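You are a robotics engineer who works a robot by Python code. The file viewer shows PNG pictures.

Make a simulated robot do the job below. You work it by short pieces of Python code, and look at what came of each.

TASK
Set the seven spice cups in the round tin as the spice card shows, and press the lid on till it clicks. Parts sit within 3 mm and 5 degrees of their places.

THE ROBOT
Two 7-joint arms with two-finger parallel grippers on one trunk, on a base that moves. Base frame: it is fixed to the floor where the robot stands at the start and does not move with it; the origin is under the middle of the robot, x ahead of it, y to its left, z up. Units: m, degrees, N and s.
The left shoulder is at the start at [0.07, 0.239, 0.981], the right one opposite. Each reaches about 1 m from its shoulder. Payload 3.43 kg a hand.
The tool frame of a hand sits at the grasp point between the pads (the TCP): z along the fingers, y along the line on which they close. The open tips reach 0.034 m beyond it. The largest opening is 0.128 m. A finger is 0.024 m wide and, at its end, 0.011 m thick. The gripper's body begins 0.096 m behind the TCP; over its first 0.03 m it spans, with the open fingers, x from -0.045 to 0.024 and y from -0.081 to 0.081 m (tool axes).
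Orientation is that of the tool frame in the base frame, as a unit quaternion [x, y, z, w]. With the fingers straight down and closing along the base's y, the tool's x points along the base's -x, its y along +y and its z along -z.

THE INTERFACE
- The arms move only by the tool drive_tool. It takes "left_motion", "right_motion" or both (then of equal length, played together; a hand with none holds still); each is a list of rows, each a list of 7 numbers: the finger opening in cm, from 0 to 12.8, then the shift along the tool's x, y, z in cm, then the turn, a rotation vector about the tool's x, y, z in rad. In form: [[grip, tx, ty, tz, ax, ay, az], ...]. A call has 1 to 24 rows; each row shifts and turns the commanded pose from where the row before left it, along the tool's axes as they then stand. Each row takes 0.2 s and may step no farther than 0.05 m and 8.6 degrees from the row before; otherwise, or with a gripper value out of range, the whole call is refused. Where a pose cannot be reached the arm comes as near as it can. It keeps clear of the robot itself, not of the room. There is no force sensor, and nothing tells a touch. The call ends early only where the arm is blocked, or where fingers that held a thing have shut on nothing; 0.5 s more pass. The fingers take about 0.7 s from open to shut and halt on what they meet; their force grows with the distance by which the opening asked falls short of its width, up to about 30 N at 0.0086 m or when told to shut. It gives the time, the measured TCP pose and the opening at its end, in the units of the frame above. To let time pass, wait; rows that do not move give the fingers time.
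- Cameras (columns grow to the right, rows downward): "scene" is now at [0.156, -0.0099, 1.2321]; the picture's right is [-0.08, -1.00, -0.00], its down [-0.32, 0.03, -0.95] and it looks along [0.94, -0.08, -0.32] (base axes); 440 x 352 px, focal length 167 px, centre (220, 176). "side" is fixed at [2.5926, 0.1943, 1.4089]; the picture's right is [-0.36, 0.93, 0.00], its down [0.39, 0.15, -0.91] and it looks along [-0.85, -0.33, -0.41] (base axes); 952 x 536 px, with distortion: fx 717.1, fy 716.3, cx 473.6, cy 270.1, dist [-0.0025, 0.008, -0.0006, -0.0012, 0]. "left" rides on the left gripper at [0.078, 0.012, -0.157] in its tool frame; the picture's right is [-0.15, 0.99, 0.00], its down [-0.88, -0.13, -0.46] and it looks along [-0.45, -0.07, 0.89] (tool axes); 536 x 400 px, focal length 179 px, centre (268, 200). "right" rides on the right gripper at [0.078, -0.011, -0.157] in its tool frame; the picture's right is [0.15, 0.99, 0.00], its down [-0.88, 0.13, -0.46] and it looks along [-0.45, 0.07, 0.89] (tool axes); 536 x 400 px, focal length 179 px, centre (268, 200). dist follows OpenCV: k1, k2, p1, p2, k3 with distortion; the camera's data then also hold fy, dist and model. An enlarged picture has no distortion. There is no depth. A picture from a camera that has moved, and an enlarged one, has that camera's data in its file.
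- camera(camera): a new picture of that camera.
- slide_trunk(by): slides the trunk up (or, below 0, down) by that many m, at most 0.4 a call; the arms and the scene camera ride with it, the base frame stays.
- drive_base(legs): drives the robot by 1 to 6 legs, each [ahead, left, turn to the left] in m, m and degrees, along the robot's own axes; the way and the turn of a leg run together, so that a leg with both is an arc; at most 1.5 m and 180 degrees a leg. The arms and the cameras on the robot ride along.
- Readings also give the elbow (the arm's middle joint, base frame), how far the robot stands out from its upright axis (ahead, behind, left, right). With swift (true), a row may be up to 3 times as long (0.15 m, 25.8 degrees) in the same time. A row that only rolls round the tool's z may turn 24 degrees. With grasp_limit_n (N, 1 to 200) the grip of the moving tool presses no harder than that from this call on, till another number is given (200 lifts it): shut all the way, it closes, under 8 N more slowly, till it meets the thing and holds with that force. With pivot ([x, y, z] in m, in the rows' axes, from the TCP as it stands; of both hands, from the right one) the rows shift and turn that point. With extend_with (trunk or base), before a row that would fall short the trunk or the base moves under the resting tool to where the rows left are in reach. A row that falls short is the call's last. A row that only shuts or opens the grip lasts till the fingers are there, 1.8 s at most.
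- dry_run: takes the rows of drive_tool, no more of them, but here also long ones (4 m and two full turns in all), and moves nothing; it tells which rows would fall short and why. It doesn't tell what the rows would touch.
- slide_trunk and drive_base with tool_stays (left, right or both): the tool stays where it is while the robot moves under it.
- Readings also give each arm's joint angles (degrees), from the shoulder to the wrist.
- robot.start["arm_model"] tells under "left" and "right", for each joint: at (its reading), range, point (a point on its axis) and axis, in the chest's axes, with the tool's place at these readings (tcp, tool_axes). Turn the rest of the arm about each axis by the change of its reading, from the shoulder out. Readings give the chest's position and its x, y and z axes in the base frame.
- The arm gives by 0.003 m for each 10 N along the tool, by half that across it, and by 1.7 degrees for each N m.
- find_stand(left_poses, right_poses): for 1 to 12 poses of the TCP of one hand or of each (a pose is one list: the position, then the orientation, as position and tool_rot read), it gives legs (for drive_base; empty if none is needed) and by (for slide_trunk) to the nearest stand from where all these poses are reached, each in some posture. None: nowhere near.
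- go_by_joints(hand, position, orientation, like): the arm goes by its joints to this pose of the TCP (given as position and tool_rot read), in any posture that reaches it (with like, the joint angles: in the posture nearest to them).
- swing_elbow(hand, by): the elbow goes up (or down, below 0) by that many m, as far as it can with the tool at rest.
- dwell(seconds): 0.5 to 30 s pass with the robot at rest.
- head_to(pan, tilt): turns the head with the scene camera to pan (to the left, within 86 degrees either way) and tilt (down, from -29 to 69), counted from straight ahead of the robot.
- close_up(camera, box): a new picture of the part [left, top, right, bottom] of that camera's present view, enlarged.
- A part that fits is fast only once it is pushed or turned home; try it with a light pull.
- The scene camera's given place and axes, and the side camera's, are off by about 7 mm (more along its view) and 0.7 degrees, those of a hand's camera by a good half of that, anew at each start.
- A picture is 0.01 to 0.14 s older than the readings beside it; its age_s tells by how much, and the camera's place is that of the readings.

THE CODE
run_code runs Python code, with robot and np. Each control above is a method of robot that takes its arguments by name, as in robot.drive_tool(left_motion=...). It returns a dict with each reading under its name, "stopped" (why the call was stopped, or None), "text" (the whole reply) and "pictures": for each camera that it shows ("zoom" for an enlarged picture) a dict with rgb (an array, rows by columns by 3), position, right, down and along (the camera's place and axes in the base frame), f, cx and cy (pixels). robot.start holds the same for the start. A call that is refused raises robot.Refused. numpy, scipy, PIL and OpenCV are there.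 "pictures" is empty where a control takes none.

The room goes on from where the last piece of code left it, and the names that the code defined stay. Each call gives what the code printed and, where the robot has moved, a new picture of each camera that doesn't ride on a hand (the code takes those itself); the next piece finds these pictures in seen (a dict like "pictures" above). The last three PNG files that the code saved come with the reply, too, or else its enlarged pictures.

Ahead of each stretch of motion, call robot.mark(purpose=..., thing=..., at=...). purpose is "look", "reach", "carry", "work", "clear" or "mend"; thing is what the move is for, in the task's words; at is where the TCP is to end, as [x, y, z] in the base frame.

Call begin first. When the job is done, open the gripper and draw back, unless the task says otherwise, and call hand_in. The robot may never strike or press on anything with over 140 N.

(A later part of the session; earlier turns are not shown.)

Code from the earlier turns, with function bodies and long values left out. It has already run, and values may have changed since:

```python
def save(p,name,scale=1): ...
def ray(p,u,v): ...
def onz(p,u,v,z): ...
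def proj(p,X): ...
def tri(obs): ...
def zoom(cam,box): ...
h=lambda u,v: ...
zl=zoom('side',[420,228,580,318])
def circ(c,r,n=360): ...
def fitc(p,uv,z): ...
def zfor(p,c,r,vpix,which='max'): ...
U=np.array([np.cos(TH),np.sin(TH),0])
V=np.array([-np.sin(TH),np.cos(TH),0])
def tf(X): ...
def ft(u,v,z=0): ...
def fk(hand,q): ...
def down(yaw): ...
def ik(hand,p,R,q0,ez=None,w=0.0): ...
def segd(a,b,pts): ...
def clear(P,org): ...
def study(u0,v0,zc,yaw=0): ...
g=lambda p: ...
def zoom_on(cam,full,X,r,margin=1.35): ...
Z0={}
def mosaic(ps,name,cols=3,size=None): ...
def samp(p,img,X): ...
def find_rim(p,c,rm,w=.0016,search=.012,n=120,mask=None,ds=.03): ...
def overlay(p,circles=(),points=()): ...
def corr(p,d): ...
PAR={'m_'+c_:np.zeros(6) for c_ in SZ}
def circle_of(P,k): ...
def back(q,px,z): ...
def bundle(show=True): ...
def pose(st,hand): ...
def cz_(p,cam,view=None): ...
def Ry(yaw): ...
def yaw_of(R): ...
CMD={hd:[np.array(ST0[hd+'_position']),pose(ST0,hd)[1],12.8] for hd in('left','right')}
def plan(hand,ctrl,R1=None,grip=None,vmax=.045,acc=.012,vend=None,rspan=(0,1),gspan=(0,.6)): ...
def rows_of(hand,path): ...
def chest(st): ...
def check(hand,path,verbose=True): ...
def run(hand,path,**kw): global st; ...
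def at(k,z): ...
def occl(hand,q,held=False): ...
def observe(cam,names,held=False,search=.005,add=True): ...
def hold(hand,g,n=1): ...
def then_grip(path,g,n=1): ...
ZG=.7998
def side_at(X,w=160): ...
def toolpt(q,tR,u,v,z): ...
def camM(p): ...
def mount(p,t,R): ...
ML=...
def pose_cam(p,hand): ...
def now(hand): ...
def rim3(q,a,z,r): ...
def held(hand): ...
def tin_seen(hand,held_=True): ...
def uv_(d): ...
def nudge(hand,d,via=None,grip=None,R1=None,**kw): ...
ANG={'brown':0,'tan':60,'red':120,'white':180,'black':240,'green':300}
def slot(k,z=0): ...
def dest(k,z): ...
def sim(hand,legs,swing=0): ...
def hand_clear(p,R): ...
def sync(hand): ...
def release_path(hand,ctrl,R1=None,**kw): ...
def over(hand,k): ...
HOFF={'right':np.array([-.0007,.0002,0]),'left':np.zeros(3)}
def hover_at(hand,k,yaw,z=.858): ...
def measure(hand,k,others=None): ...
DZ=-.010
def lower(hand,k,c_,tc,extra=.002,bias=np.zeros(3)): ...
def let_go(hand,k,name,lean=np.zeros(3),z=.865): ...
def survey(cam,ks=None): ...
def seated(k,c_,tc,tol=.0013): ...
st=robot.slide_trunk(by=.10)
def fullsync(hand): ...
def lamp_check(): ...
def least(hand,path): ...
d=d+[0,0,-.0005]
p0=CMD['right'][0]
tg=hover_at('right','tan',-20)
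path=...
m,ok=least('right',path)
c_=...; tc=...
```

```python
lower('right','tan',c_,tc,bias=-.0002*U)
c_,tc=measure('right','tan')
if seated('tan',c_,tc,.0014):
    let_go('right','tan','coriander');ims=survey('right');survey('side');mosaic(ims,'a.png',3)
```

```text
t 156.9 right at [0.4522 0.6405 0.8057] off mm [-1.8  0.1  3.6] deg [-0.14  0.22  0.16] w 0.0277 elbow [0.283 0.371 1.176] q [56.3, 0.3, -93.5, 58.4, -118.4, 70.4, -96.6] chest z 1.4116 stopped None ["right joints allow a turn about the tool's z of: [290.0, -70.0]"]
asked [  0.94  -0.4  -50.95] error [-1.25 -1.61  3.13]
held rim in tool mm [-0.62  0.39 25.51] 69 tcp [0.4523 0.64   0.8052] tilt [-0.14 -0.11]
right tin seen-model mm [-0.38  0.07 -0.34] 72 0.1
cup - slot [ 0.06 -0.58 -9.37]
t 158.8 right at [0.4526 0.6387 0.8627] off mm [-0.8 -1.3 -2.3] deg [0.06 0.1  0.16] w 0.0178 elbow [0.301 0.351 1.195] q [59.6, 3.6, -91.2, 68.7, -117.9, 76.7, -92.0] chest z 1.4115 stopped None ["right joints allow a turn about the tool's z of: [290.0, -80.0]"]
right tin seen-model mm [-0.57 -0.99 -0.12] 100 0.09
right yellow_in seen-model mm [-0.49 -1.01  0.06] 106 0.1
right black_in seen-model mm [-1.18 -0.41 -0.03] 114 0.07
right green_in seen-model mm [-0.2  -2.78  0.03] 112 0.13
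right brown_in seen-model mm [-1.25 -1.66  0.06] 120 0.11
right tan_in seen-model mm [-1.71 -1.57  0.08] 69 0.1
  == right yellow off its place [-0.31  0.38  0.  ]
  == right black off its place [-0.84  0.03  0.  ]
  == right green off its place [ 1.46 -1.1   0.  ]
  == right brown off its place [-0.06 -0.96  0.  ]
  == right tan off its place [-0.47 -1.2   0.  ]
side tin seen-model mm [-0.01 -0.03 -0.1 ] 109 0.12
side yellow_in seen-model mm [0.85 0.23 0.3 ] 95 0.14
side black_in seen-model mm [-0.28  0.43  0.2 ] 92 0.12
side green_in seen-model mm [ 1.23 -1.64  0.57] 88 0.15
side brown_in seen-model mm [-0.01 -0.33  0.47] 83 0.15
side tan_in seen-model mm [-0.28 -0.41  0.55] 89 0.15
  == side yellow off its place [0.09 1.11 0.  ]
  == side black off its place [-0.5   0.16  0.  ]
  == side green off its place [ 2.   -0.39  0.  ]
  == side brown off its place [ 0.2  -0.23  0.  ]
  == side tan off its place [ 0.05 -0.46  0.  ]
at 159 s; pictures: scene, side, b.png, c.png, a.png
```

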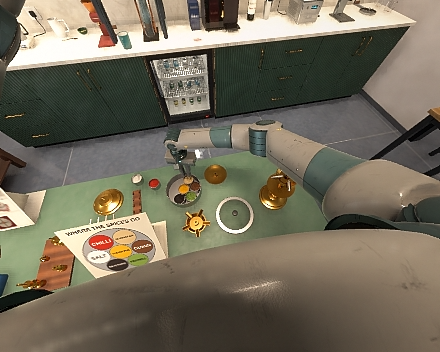

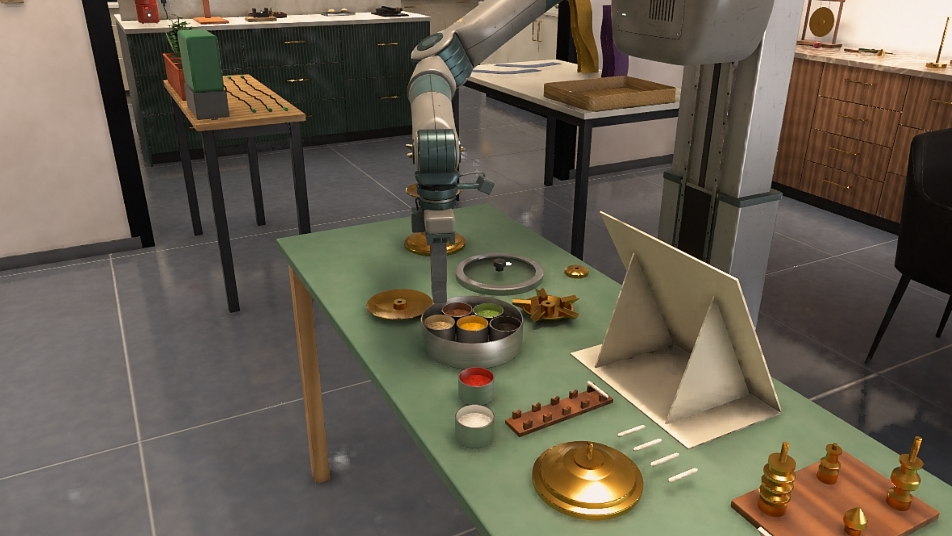

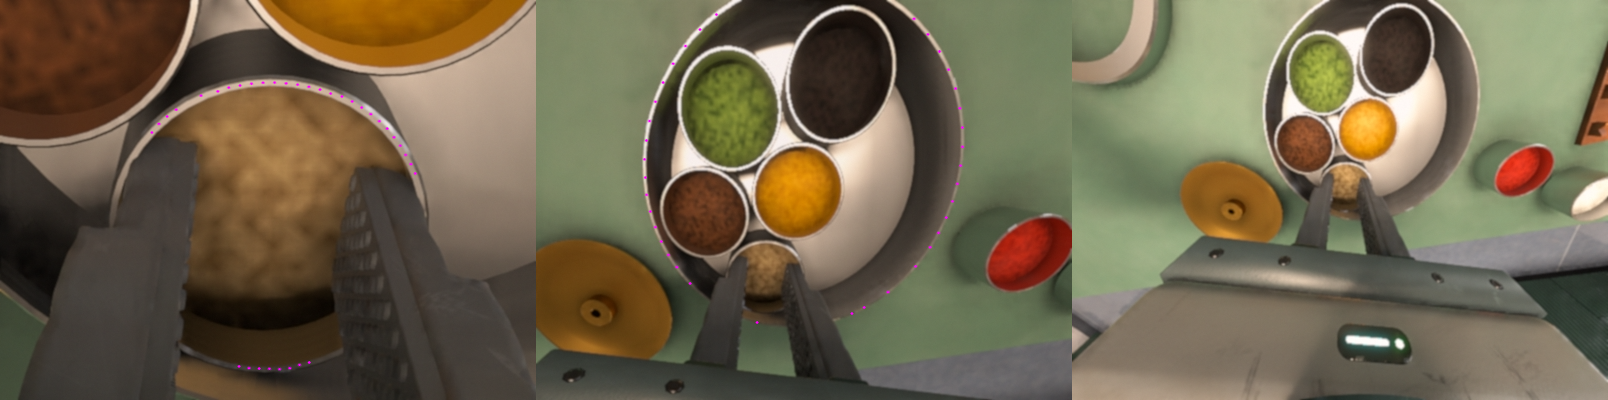

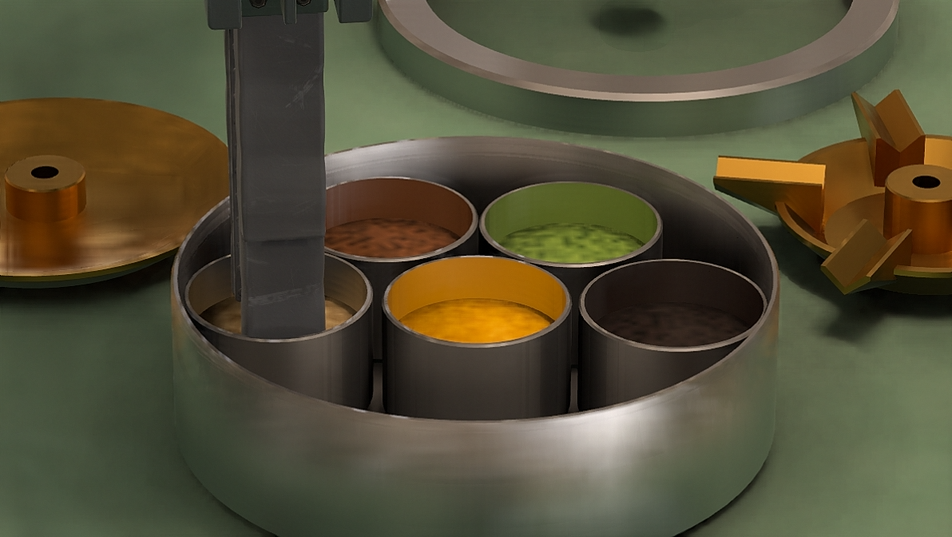

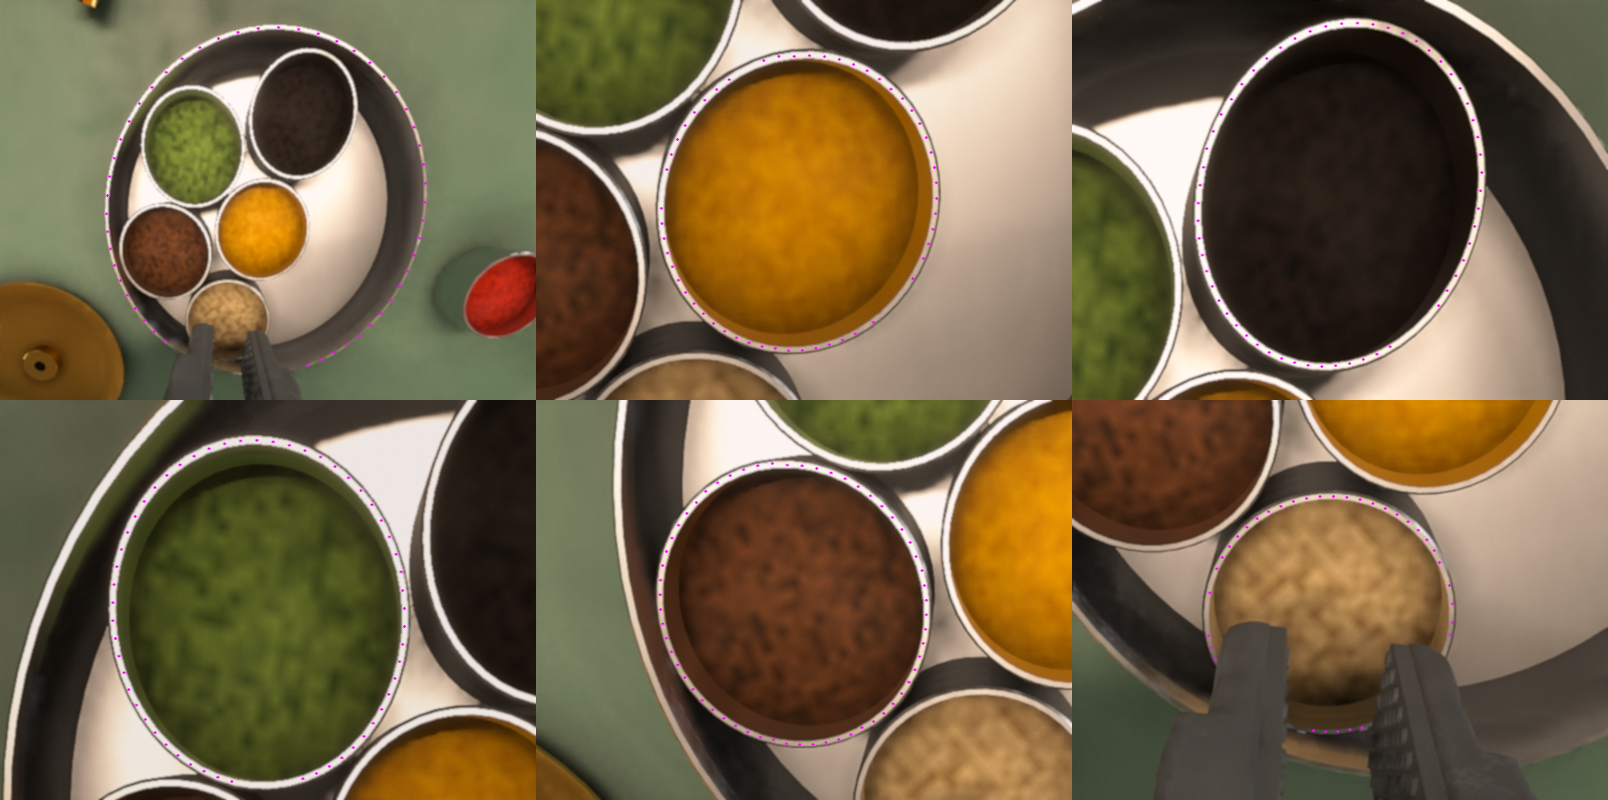

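```python
kn,e=tri([(cz_(zl,'side'),472,195),(cz_(Z0['right','lid'],'right','right0'),1347-1072,1000-800),(cz_(Z0['scene','lid'],'scene','scene0'),1119-880,851-704),(cz_(Z0['left','lid'],'left','left0'),1315-1072,898-800)]);print(tf(kn),np.round(e,4))
PAR['lid']=kn[:2]*1e3
sync('right');HAND='right'
path=plan('right',[ft(.33,.53,.94),at('lid',.93)],Ry(-25),grip=4.5,vend=.009,gspan=(.2,.9))
m,ok=least('right',path)
if ok and m[0]>.04 and m[2]>.05:
    robot.mark(purpose='reach',thing='lid',at=at('lid',.93).tolist())
    run('right',path);lamp_check()
    HAND='left';fullsync('left')
    pathL=plan('left',[at('red',1.1),at('red',.825)],Ry(15),grip=1.6,vend=.007);check('left',pathL)
    save(robot.camera(camera='right')['pictures']['right'],'r.png',2)
```

```text
[0.21443662 0.43796515 0.77526122] [0.0002 0.0002 0.0002 0.0001]
12 rows [0.096 0.164 0.07  0.23 ] end elbow [0.21 0.1  1.2 ] [  54.   39.  -95.  131. -130.   88.  -61.] every row is in reach
t 162.1 right at [0.2163 0.4396 0.9307] off mm [ 2.5 -0.   0.7] deg [0.19 0.29 0.17] w 0.044 elbow [0.215 0.105 1.2  ] q [54.6, 38.2, -96.2, 131.1, -129.5, 88.0, -60.4] chest z 1.4113 stopped None ["right joints allow a turn about the tool's z of: [260.0, -140.0]"]
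lamp shift px 0 0 0.77
[0.592 0.66  1.394] 0 12.6 hand [0.565 0.472] arm [0.676 0.392] elb [0.36 0.86 1.49] [  99.    9.  -67.   54.   83. -115.   45.] 0.0
[0.586 0.669 1.377] 0 12.0 hand [0.561 0.454] arm [0.68  0.385] elb [0.36 0.88 1.48] [  97.   11.  -67.   59.   83. -115.   48.] 0.0
[0.576 0.683 1.351] 1 11.0 hand [0.555 0.427] arm [0.685 0.372] elb [0.35 0.9  1.45] [  94.   15.  -67.   65.   83. -114.   52.] 0.0
[0.563 0.702 1.315] 2 9.7 hand [0.542 0.39 ] arm [0.688 0.354] elb [0.35 0.93 1.43] [  90.   19.  -67.   73.   83. -113.   55.] 0.0
[0.55  0.719 1.277] 3 8.4 hand [0.531 0.355] arm [0.672 0.334] elb [0.34 0.96 1.4 ] [  86.   23.  -67.   79.   82. -111.   58.] 0.0
[0.538 0.736 1.239] 4 7.1 hand [0.522 0.322] arm [0.657 0.313] elb [0.33 0.98 1.37] [  83.   26.  -67.   84.   81. -109.   60.] 0.0
[0.527 0.752 1.2  ] 5 5.8 hand [0.517 0.292] arm [0.643 0.291] elb [0.32 1.   1.35] [  79.   29.  -68.   88.   80. -106.   62.] 0.0
[0.517 0.766 1.161] 6 4.5 hand [0.514 0.267] arm [0.631 0.267] elb [0.31 1.02 1.33] [  75.   32.  -69.   91.   78. -103.   62.] 0.0
[0.507 0.779 1.121] 7 3.2 hand [0.514 0.247] arm [0.616 0.244] elb [0.29 1.04 1.31] [  72.   34.  -70.   93.   75. -100.   63.] 0.0
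[0.499 0.791 1.08 ] 9 1.9 hand [0.517 0.233] arm [0.599 0.221] elb [0.28 1.05 1.29] [ 68.  36. -71.  94.  73. -97.  63.] 0.0
[0.492 0.802 1.038] 10 1.6 hand [0.514 0.225] arm [0.585 0.2  ] elb [0.27 1.05 1.27] [ 65.  37. -72.  94.  70. -93.  63.] 0.0
[0.485 0.81  0.996] 11 1.6 hand [0.508 0.193] arm [0.571 0.18 ] elb [0.26 1.06 1.25] [ 61.  37. -73.  93.  68. -90.  63.] 0.0
[0.48  0.817 0.954] 12 1.6 hand [0.505 0.164] arm [0.559 0.161] elb [0.25 1.06 1.23] [ 58.  37. -74.  90.  65. -86.  63.] 0.0
[0.477 0.822 0.916] 13 1.6 hand [0.505 0.145] arm [0.55  0.145] elb [0.24 1.05 1.21] [ 55.  37. -75.  87.  63. -82.  62.] 0.0
[0.475 0.824 0.884] 14 1.6 hand [0.505 0.137] arm [0.544 0.131] elb [0.23 1.05 1.2 ] [ 53.  36. -76.  84.  62. -79.  61.] 0.0
[0.474 0.826 0.859] 14 1.6 hand [0.506 0.135] arm [0.539 0.118] elb [0.23 1.04 1.19] [ 52.  35. -76.  81.  61. -77.  61.] 0.0
[0.474 0.826 0.841] 15 1.6 hand [0.507 0.135] arm [0.536 0.108] elb [0.23 1.04 1.18] [ 51.  34. -76.  79.  60. -75.  60.] 0.0
[0.474 0.826 0.83 ] 15 1.6 hand [0.507 0.134] arm [0.534 0.101] elb [0.23 1.03 1.18] [ 50.  33. -77.  77.  59. -74.  60.] 0.0
[0.474 0.826 0.825] 15 1.6 hand [0.507 0.134] arm [0.534 0.099] elb [0.23 1.03 1.17] [ 50.  33. -77.  77.  59. -73.  60.] 0.0
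19 rows; least clearance hand lamp/card, arm lamp/card [0.505 0.134 0.534 0.099]
every row is in reach
at 162 s; pictures: scene, side, r.png
```

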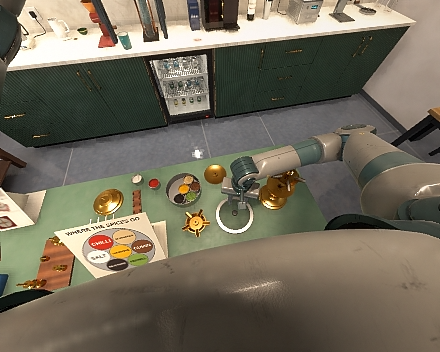

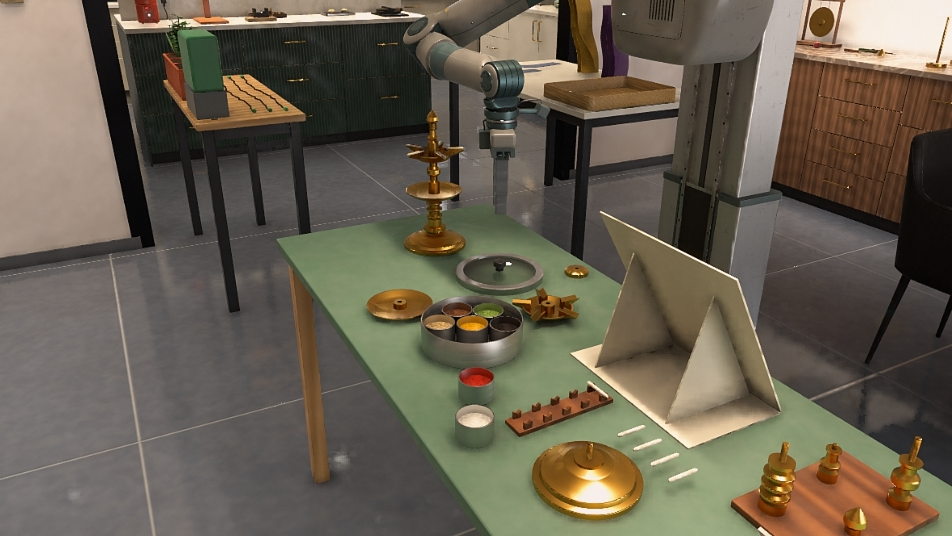

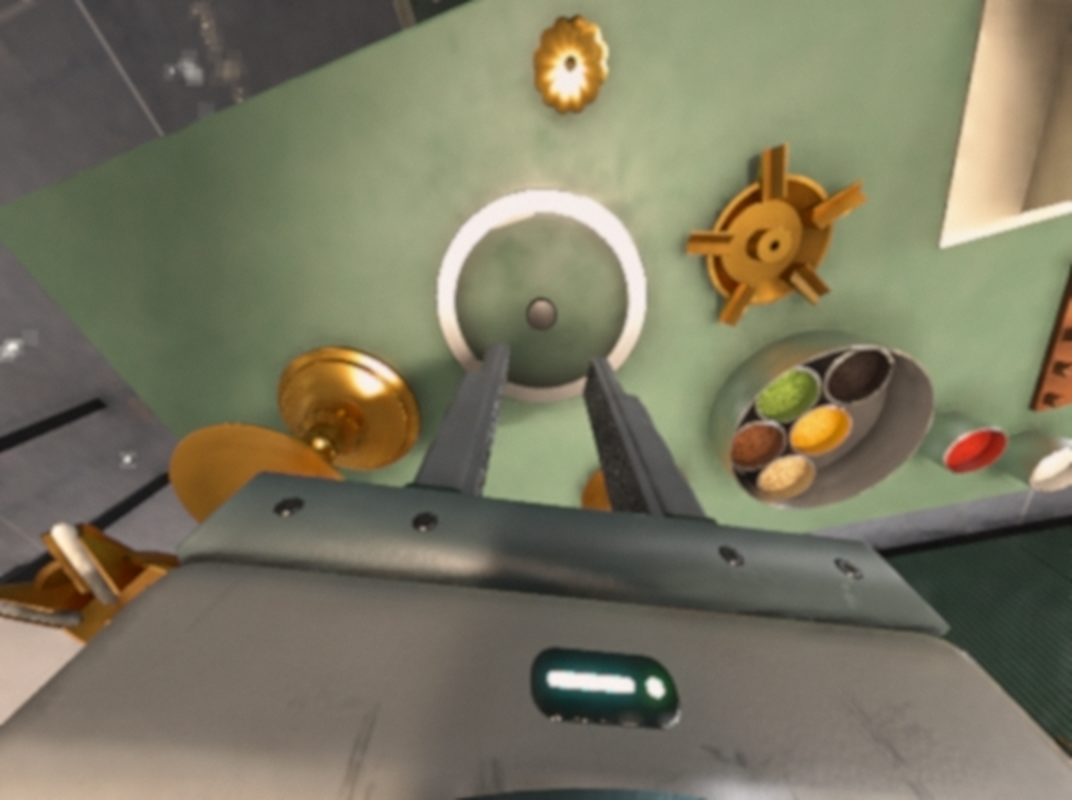

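```python
robot.mark(purpose='reach',thing='chilli cup',at=at('red',ZG).tolist())
run('left',plan('left',[at('red',1.12),at('red',.92)],Ry(15),grip=1.6,vend=.01))
fp=robot.camera(camera='left')['pictures']['left'];ML.append(mount(fp,*pose(st,'left')));print((ML[-1][0]*1e3).round(2))
res,ims,fp=observe('left',['red','white','tin','yellow_in','black_in']);mosaic(ims+[fp],'a.png')
bundle(['m_right','m_left','cup','tin','tinzr','red','white','floor'])
fullsync('left');pathL=plan('left',[at('red',.822)],Ry(15),vend=.007);m,ok=least('left',pathL)
```

```text
t 166.6 left at [0.4732 0.8285 0.9215] off mm [1.  2.2 1.5] deg [ 0.14  0.09 -0.1 ] w 0.0162 elbow [0.258 1.067 1.269] q [66.9, 39.1, -93.3, 89.5, 71.6, -72.3, 69.2] chest z 1.4104 stopped None ["left joints allow a turn about the tool's z of: [240.0, -110.0]"]
[  76.46   10.34 -157.1 ]
left red seen-model mm [ 2.22 -1.11  0.05] 105 0.1
left white seen-model mm [ 2.37 -0.94  0.46] 86 0.09
left tin seen-model mm [ 2.06 -1.63  0.23] 93 0.11
left yellow_in seen-model mm [ 1.89 -1.8   0.03] 114 0.05
left black_in seen-model mm [ 1.17 -1.02  0.11] 120 0.05
cost 203.4
m_left [-1.57 -3.73 -2.65 -0.26 -7.82  4.93] +- [0.3 0.4 1.2 1.5 1.2 1. ]
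m_right [-5.53 -1.24  5.66  1.12 -5.67 -2.19] +- [0.2 0.4 1.1 1.4 0.8 0.8]
red [1674.84 -157.51] +- [0.5 0.5]
white [1773.86 -121.88] +- [0.5 0.5]
tin [1517.13 -225.92] +- [0.4 0.4]
cup [775.73  27.85] +- [1.1 0. ]
tinzr [789.61  91.11] +- [1.1 0.1]
floor [3.9] +- [0.2]
7 rows [0.507 0.135 0.534 0.134] end elbow [0.26 1.03 1.22] [ 60.  33. -95.  76.  69. -64.  64.] every row is in reach
at 167 s; pictures: scene, side, a.png
```

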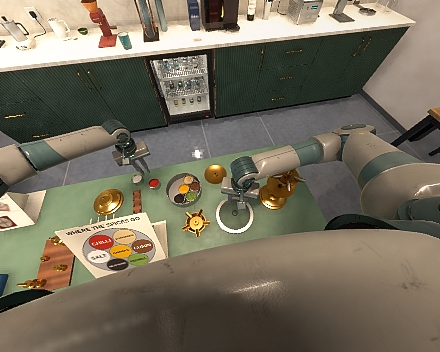

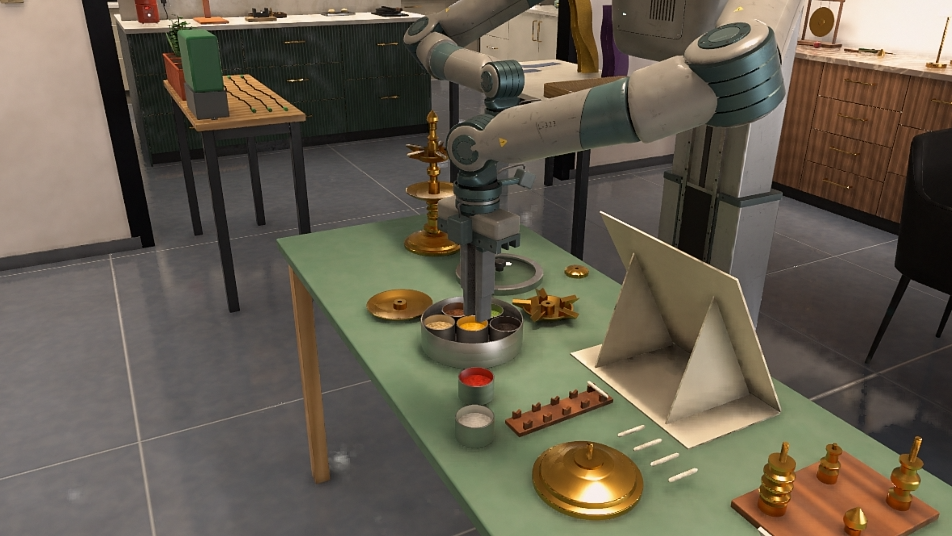

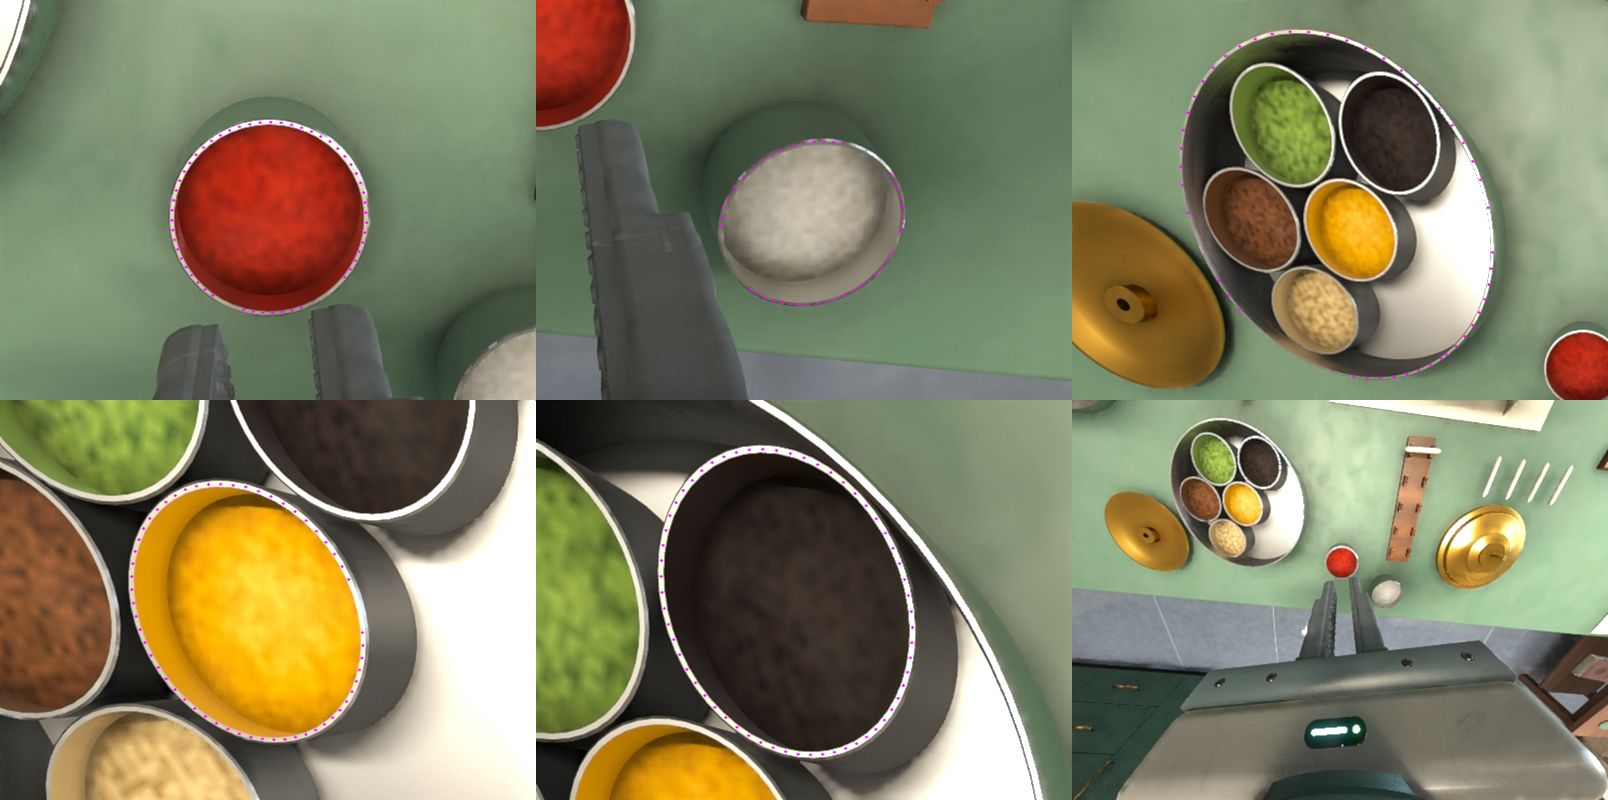

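```python
run('left',plan('left',[at('red',.822)+.0015*U],Ry(15),vend=.007))
d=over('left','red')
def grab(hand,d):
    if np.hypot(*d[:2])<.0042 and -.032<d[2]<-.012:
        nudge(hand,d,via=[d*[1,1,.3]],grip=3.3,acc=.008,vend=.005)
        c_,im=held(hand);mosaic([im],'a.png',1);return True
    return False
res,_,_=observe('side',['red'],add=False)
if np.linalg.norm(res['red'][:2]-at('red',0)[:2])<.0015: grab('left',d)
```

```text
t 168.6 left at [0.4744 0.8244 0.8228] off mm [-2.4 -0.4  0.8] deg [ 0.14  0.09 -0.1 ] w 0.0162 elbow [0.258 1.03  1.221] q [59.7, 33.6, -94.9, 76.8, 68.6, -63.8, 64.7] chest z 1.41 stopped None ["left joints allow a turn about the tool's z of: [240.0, -110.0]"]
left red seen-model mm [ 1.   -0.46  0.25] 71 0.1
to go [ -0.21   1.99 -23.67] rim z by size 0.7776 tilt [-0.12 -0.11]
side red seen-model mm [0.67 0.28 0.35] 70 0.13
t 174.5 left at [0.4738 0.8269 0.8006] off mm [-0.8  1.1  0.5] deg [-0.45  0.11  0.01] w 0.027 elbow [0.251 1.025 1.205] q [57.8, 32.6, -94.7, 73.8, 67.9, -61.7, 63.5] chest z 1.411 stopped None ["left joints allow a turn about the tool's z of: [240.0, -170.0]"]
asked [ -0.21   1.99 -23.67] error [-1.   -0.38  2.08]
held rim in tool mm [-0.34 -0.26 25.33] 82 tcp [0.4741 0.8262 0.8021] tilt [-0.06 -0.3 ]
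at 176 s; pictures: scene, side, b.png, a.png
```

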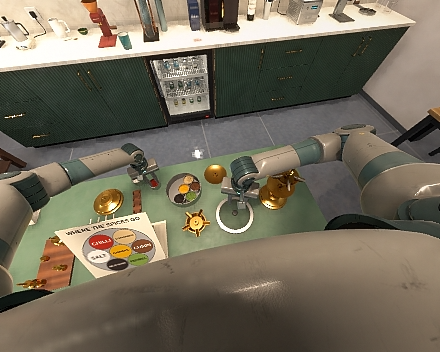

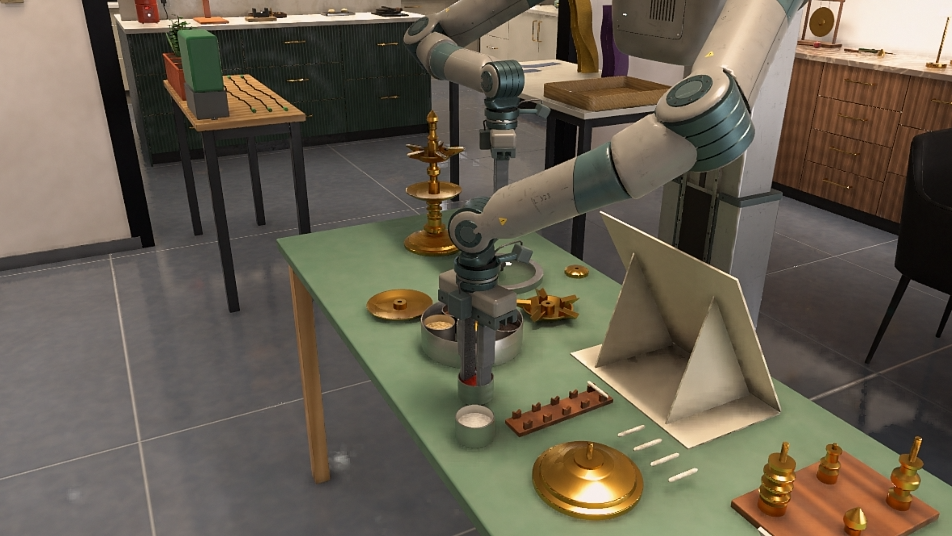

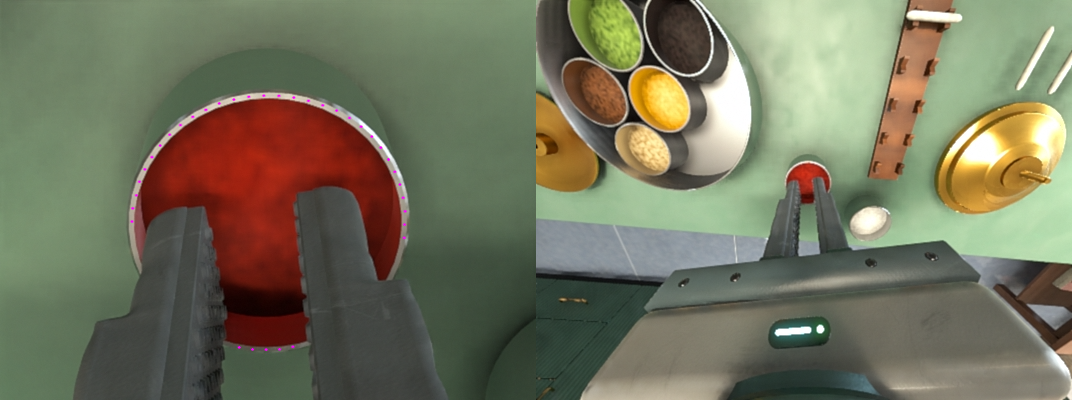

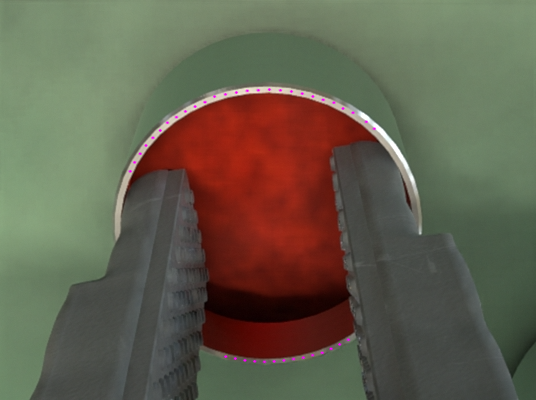

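```python
HOFF['left']=np.array([-.0003,-.0003,0])
sync('left');p0=CMD['left'][0];tg=hover_at('left','red',15,.861)
path=plan('left',[np.r_[p0[:2],.895],np.r_[tg[:2],.895],tg],Ry(15),acc=.009,vend=.006)
m,ok=least('left',path)
def neighbours(hand,ks,tc):
    res,ims,fp=observe(hand,[k+'_in' for k in ks],held=True,add=False)
    for k in res: print(k,uv_(np.r_[res[k][:2]-tc[:2],0]-(slot(k[:-3]) if k[:-3] in ANG else 0)))
if ok and m.min()>.05:
    robot.mark(purpose='carry',thing='chilli cup',at=dest('red',.805).tolist())
    run('left',path);c_,tc=measure('left','red');neighbours('left',['yellow','tan','black'],tc)
```

```text
11 rows [0.385 0.128 0.419 0.124] end elbow [0.29 0.97 1.22] [ 62.  24. -95.  83.  65. -71.  79.] every row is in reach
t 182.2 left at [0.4545 0.7021 0.8572] off mm [ 1.9 -0.2 -3.8] deg [ 0.  -0.  -0.1] w 0.027 elbow [0.284 0.974 1.219] q [61.7, 24.9, -95.2, 83.4, 65.1, -70.8, 79.5] chest z 1.4111 stopped None ["left joints allow a turn about the tool's z of: [250.0, -100.0]"]
held rim in tool mm [ 0.    0.16 25.66] 79 tcp [0.4537 0.7018 0.8564] tilt [ 0.04 -0.15]
left tin seen-model mm [-0.72 -0.39 -0.17] 90 0.08
cup - slot [ 0.69  1.93 41.37]
left yellow_in seen-model mm [-0.57 -0.48  0.03] 106 0.1
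left tan_in seen-model mm [-1.72 -1.09  0.05] 110 0.13
left black_in seen-model mm [-0.58 -0.49  0.14] 109 0.12
yellow_in [-0.21  0.34  0.  ]
tan_in [-0.65 -1.26  0.  ]
black_in [-0.62  0.02  0.  ]
at 189 s; pictures: scene, side, b.png, c.png
```

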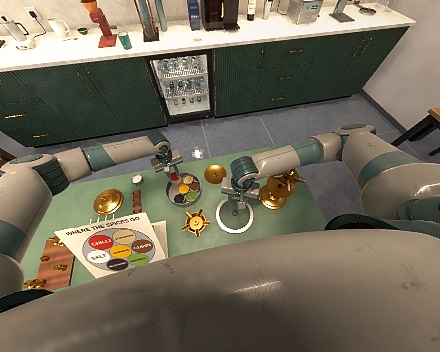

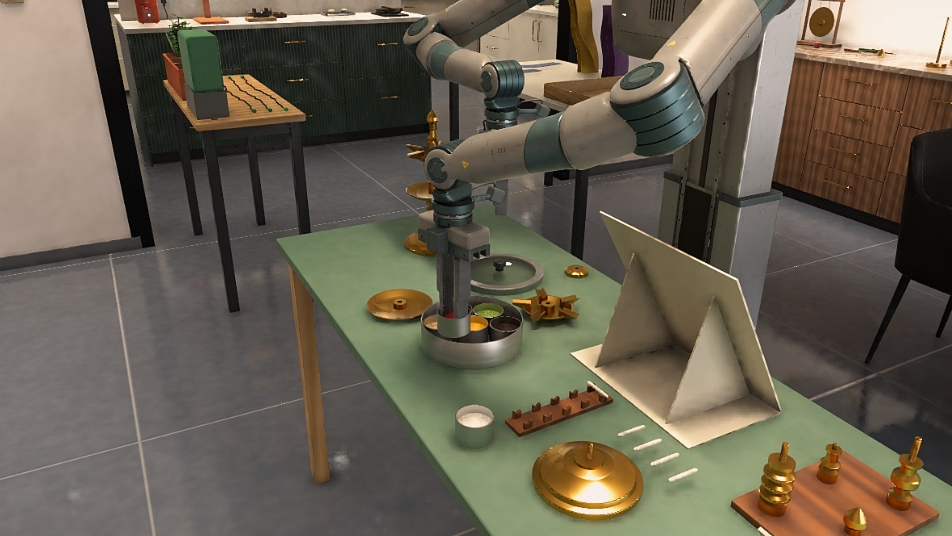

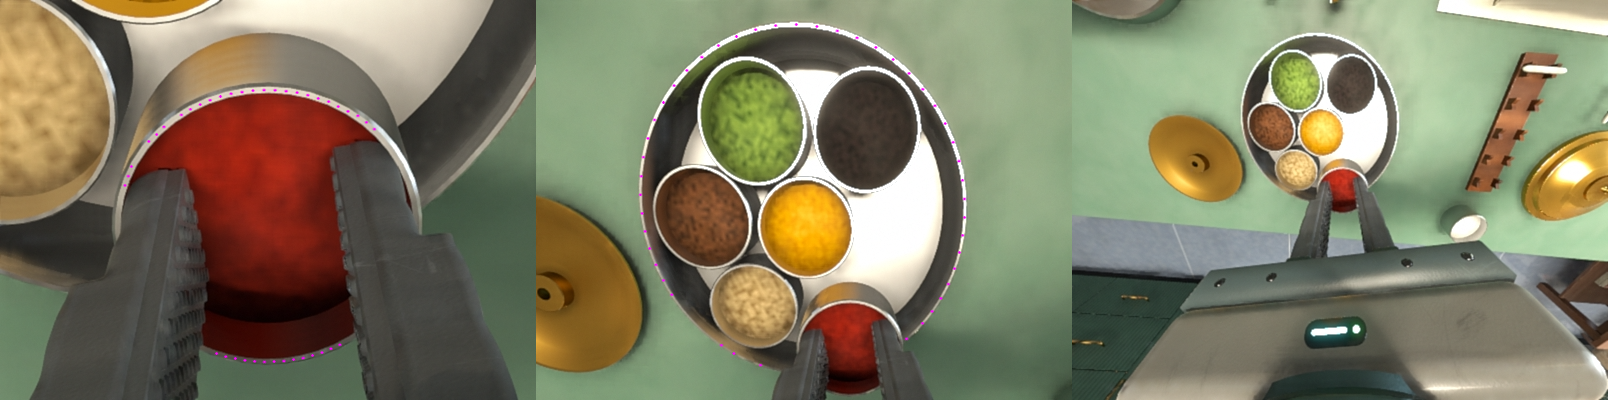

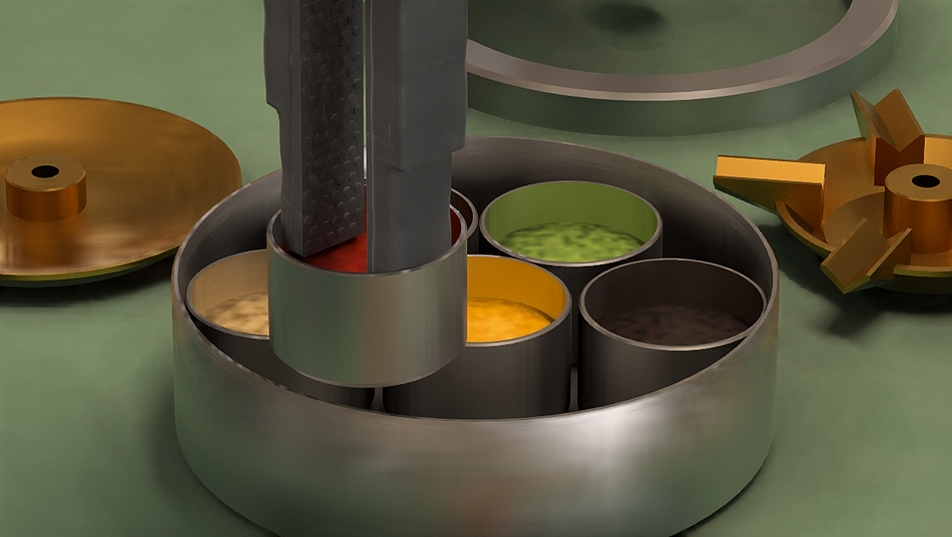

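```python
def lower(hand,k,c_,tc,extra=.002,bias=np.zeros(3)):
    d=tc+slot(k,DZ-extra)-c_+bias
    nudge(hand,d,via=[d*[1,1,.03],d*[1,1,.1]],acc=.005,vend=.004,vmax=.014)
lower('left','red',c_,tc,bias=-.0002*V)
c_,tc=measure('left','red')
if seated('red',c_,tc,.0014):
    let_go('left','red','chilli');ims=survey('left');mosaic(ims[:1]+ims[-1:],'a.png',2)
```

```text
t 193.6 left at [0.4512 0.7001 0.8053] off mm [-0.7  1.1  2.6] deg [-0.14 -0.09 -0.1 ] w 0.027 elbow [0.279 0.955 1.195] q [58.1, 22.0, -96.5, 76.0, 63.5, -66.0, 76.9] chest z 1.4104 stopped None ["left joints allow a turn about the tool's z of: [250.0, -140.0]"]
asked [ -0.69  -2.13 -53.37] error [ 1.46 -0.06  1.46]
held rim in tool mm [-0.32 -0.12 25.26] 74 tcp [0.4538 0.6996 0.8042] tilt [ 0.28 -0.21]
left tin seen-model mm [ 1.58 -0.78 -0.66] 87 0.1
cup - slot [ -0.73  -1.6  -10.  ]
at 198 s; pictures: scene, side, b.png, c.png
```

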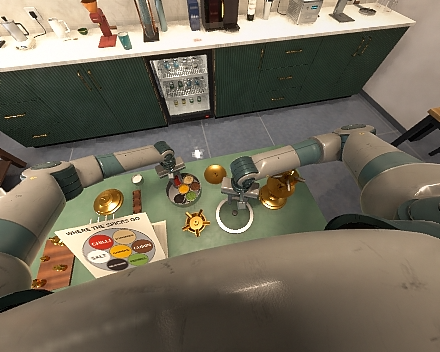

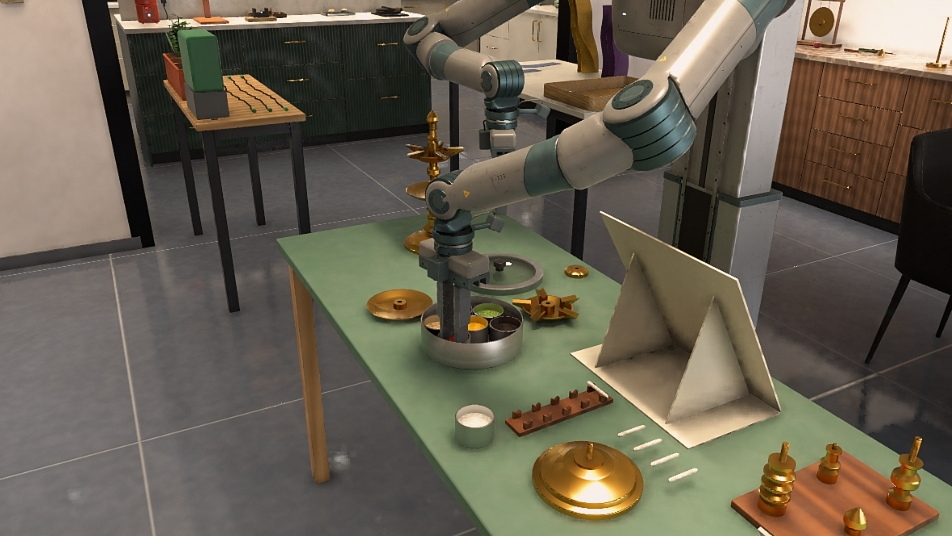

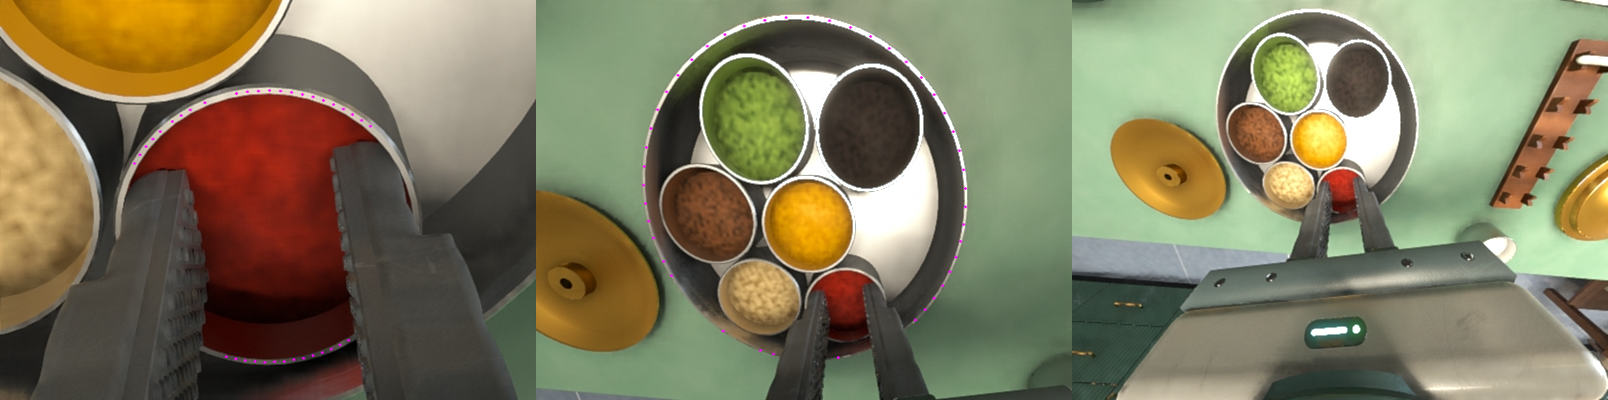

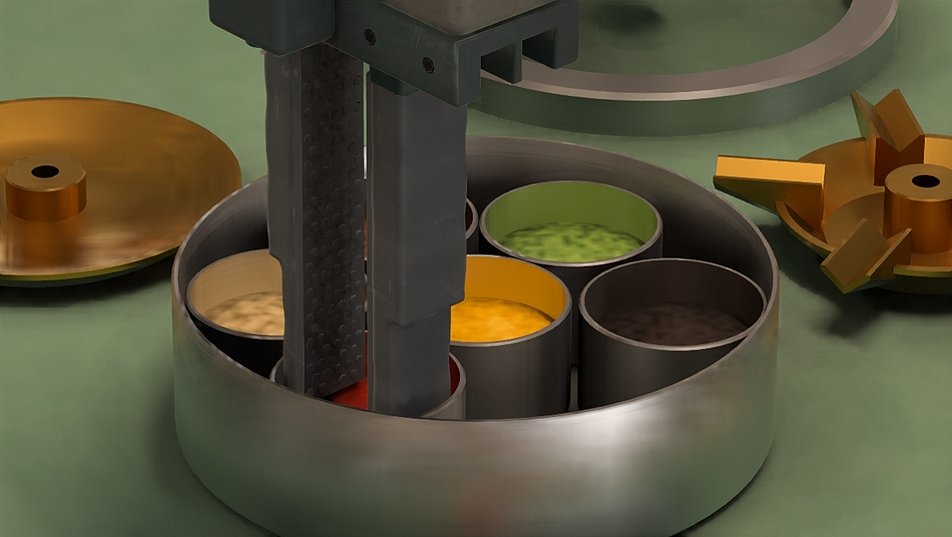

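```python
PAR['red_in']=dest('red',0)[:2]*1e3
neighbours('left',['yellow','tan','black','brown','green','red'],tc)
```

```text
left yellow_in seen-model mm [ 1.57 -0.82 -0.17] 107 0.11
left tan_in seen-model mm [ 0.33 -1.05 -0.03] 91 0.1
left black_in seen-model mm [ 1.89 -1.12 -0.01] 108 0.1
left brown_in seen-model mm [ 1.39 -1.14 -0.02] 114 0.1
left green_in seen-model mm [ 2.63 -2.72 -0.1 ] 106 0.09
left red_in seen-model mm [-5.29  3.73  0.07] 20 0.15
yellow_in [-0.46  0.31  0.  ]
tan_in [-1.22 -1.07  0.  ]
black_in [-0.43 -0.01  0.  ]
brown_in [-0.36 -0.43  0.  ]
green_in [ 1.61 -0.8   0.  ]
red_in [-8.25 -1.11  0.  ]
at 204 s; pictures: 455_zoom.png, 456_zoom.png, 457_zoom.png
```

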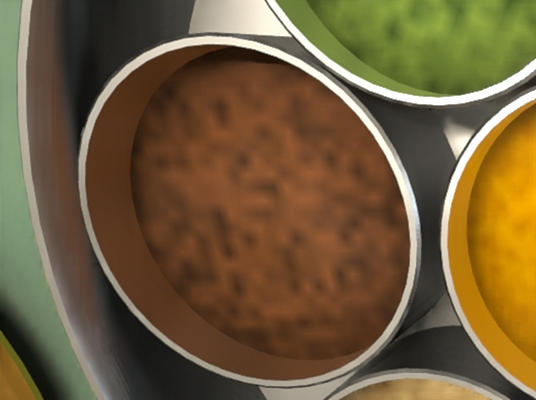

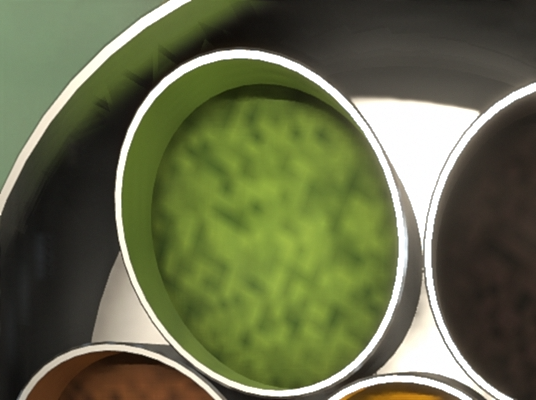

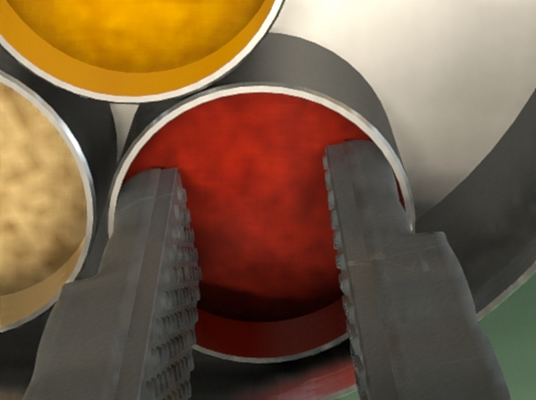

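```python
let_go('left','red','chilli');ims=survey('left');mosaic(ims[:1]+ims[-1:],'c.png',2)
sync('left')
path=plan('left',[at('white',.87),at('white',.823)],Ry(15),vend=.007);m,ok=least('left',path)
if ok and m.min()>.05:
    robot.mark(purpose='reach',thing='salt cup',at=at('white',ZG).tolist())
    run('left',path);d=over('left','white')
```

```text
t 208.6 left at [0.4505 0.6983 0.8646] off mm [-2.6  0.4 -0.4] deg [-0.22  0.05 -0.1 ] w 0.0169 elbow [0.288 0.976 1.222] q [62.6, 25.1, -95.7, 84.8, 65.5, -71.1, 80.7] chest z 1.41 stopped None ["left joints allow a turn about the tool's z of: [260.0, -140.0]"]
left tin seen-model mm [ 0.89  0.15 -0.7 ] 96 0.09
left yellow_in seen-model mm [ 0.93  0.09 -0.16] 120 0.12
left black_in seen-model mm [ 1.09 -0.27 -0.03] 115 0.12
left green_in seen-model mm [ 1.97 -1.94 -0.1 ] 109 0.08
left brown_in seen-model mm [ 0.85 -0.39 -0.05] 120 0.1
left tan_in seen-model mm [-0.23 -0.19 -0.06] 109 0.11
left red_in seen-model mm [-1.07 -0.09 -0.2 ] 80 0.06
  == left yellow off its place [-0.29  0.27  0.  ]
  == left black off its place [-0.34 -0.2   0.  ]
  == left green off its place [ 1.85 -0.95  0.  ]
  == left brown off its place [-0.01 -0.53  0.  ]
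  == left tan off its place [-0.96 -1.09  0.  ]
  == left red off its place [-1.31 -1.48  0.  ]
11 rows [0.389 0.133 0.425 0.148] end elbow [0.26 1.04 1.23] [ 60.  35. -93.  61.  77. -62.  46.] every row is in reach
t 211.4 left at [0.5246 0.9202 0.8248] off mm [0.7 1.5 1.8] deg [-0.2   0.16 -0.1 ] w 0.0169 elbow [0.252 1.04  1.23 ] q [60.7, 35.6, -92.9, 62.3, 76.9, -61.3, 46.1] chest z 1.4107 stopped None ["left joints allow a turn about the tool's z of: [210.0, -130.0]"]
left white seen-model mm [0.17 0.27 0.22] 59 0.14
to go [ -0.67  -1.57 -25.26] rim z by size 0.7774 tilt [-0.04 -0.11]
at 211 s; pictures: scene, side, c.png, b.png
```

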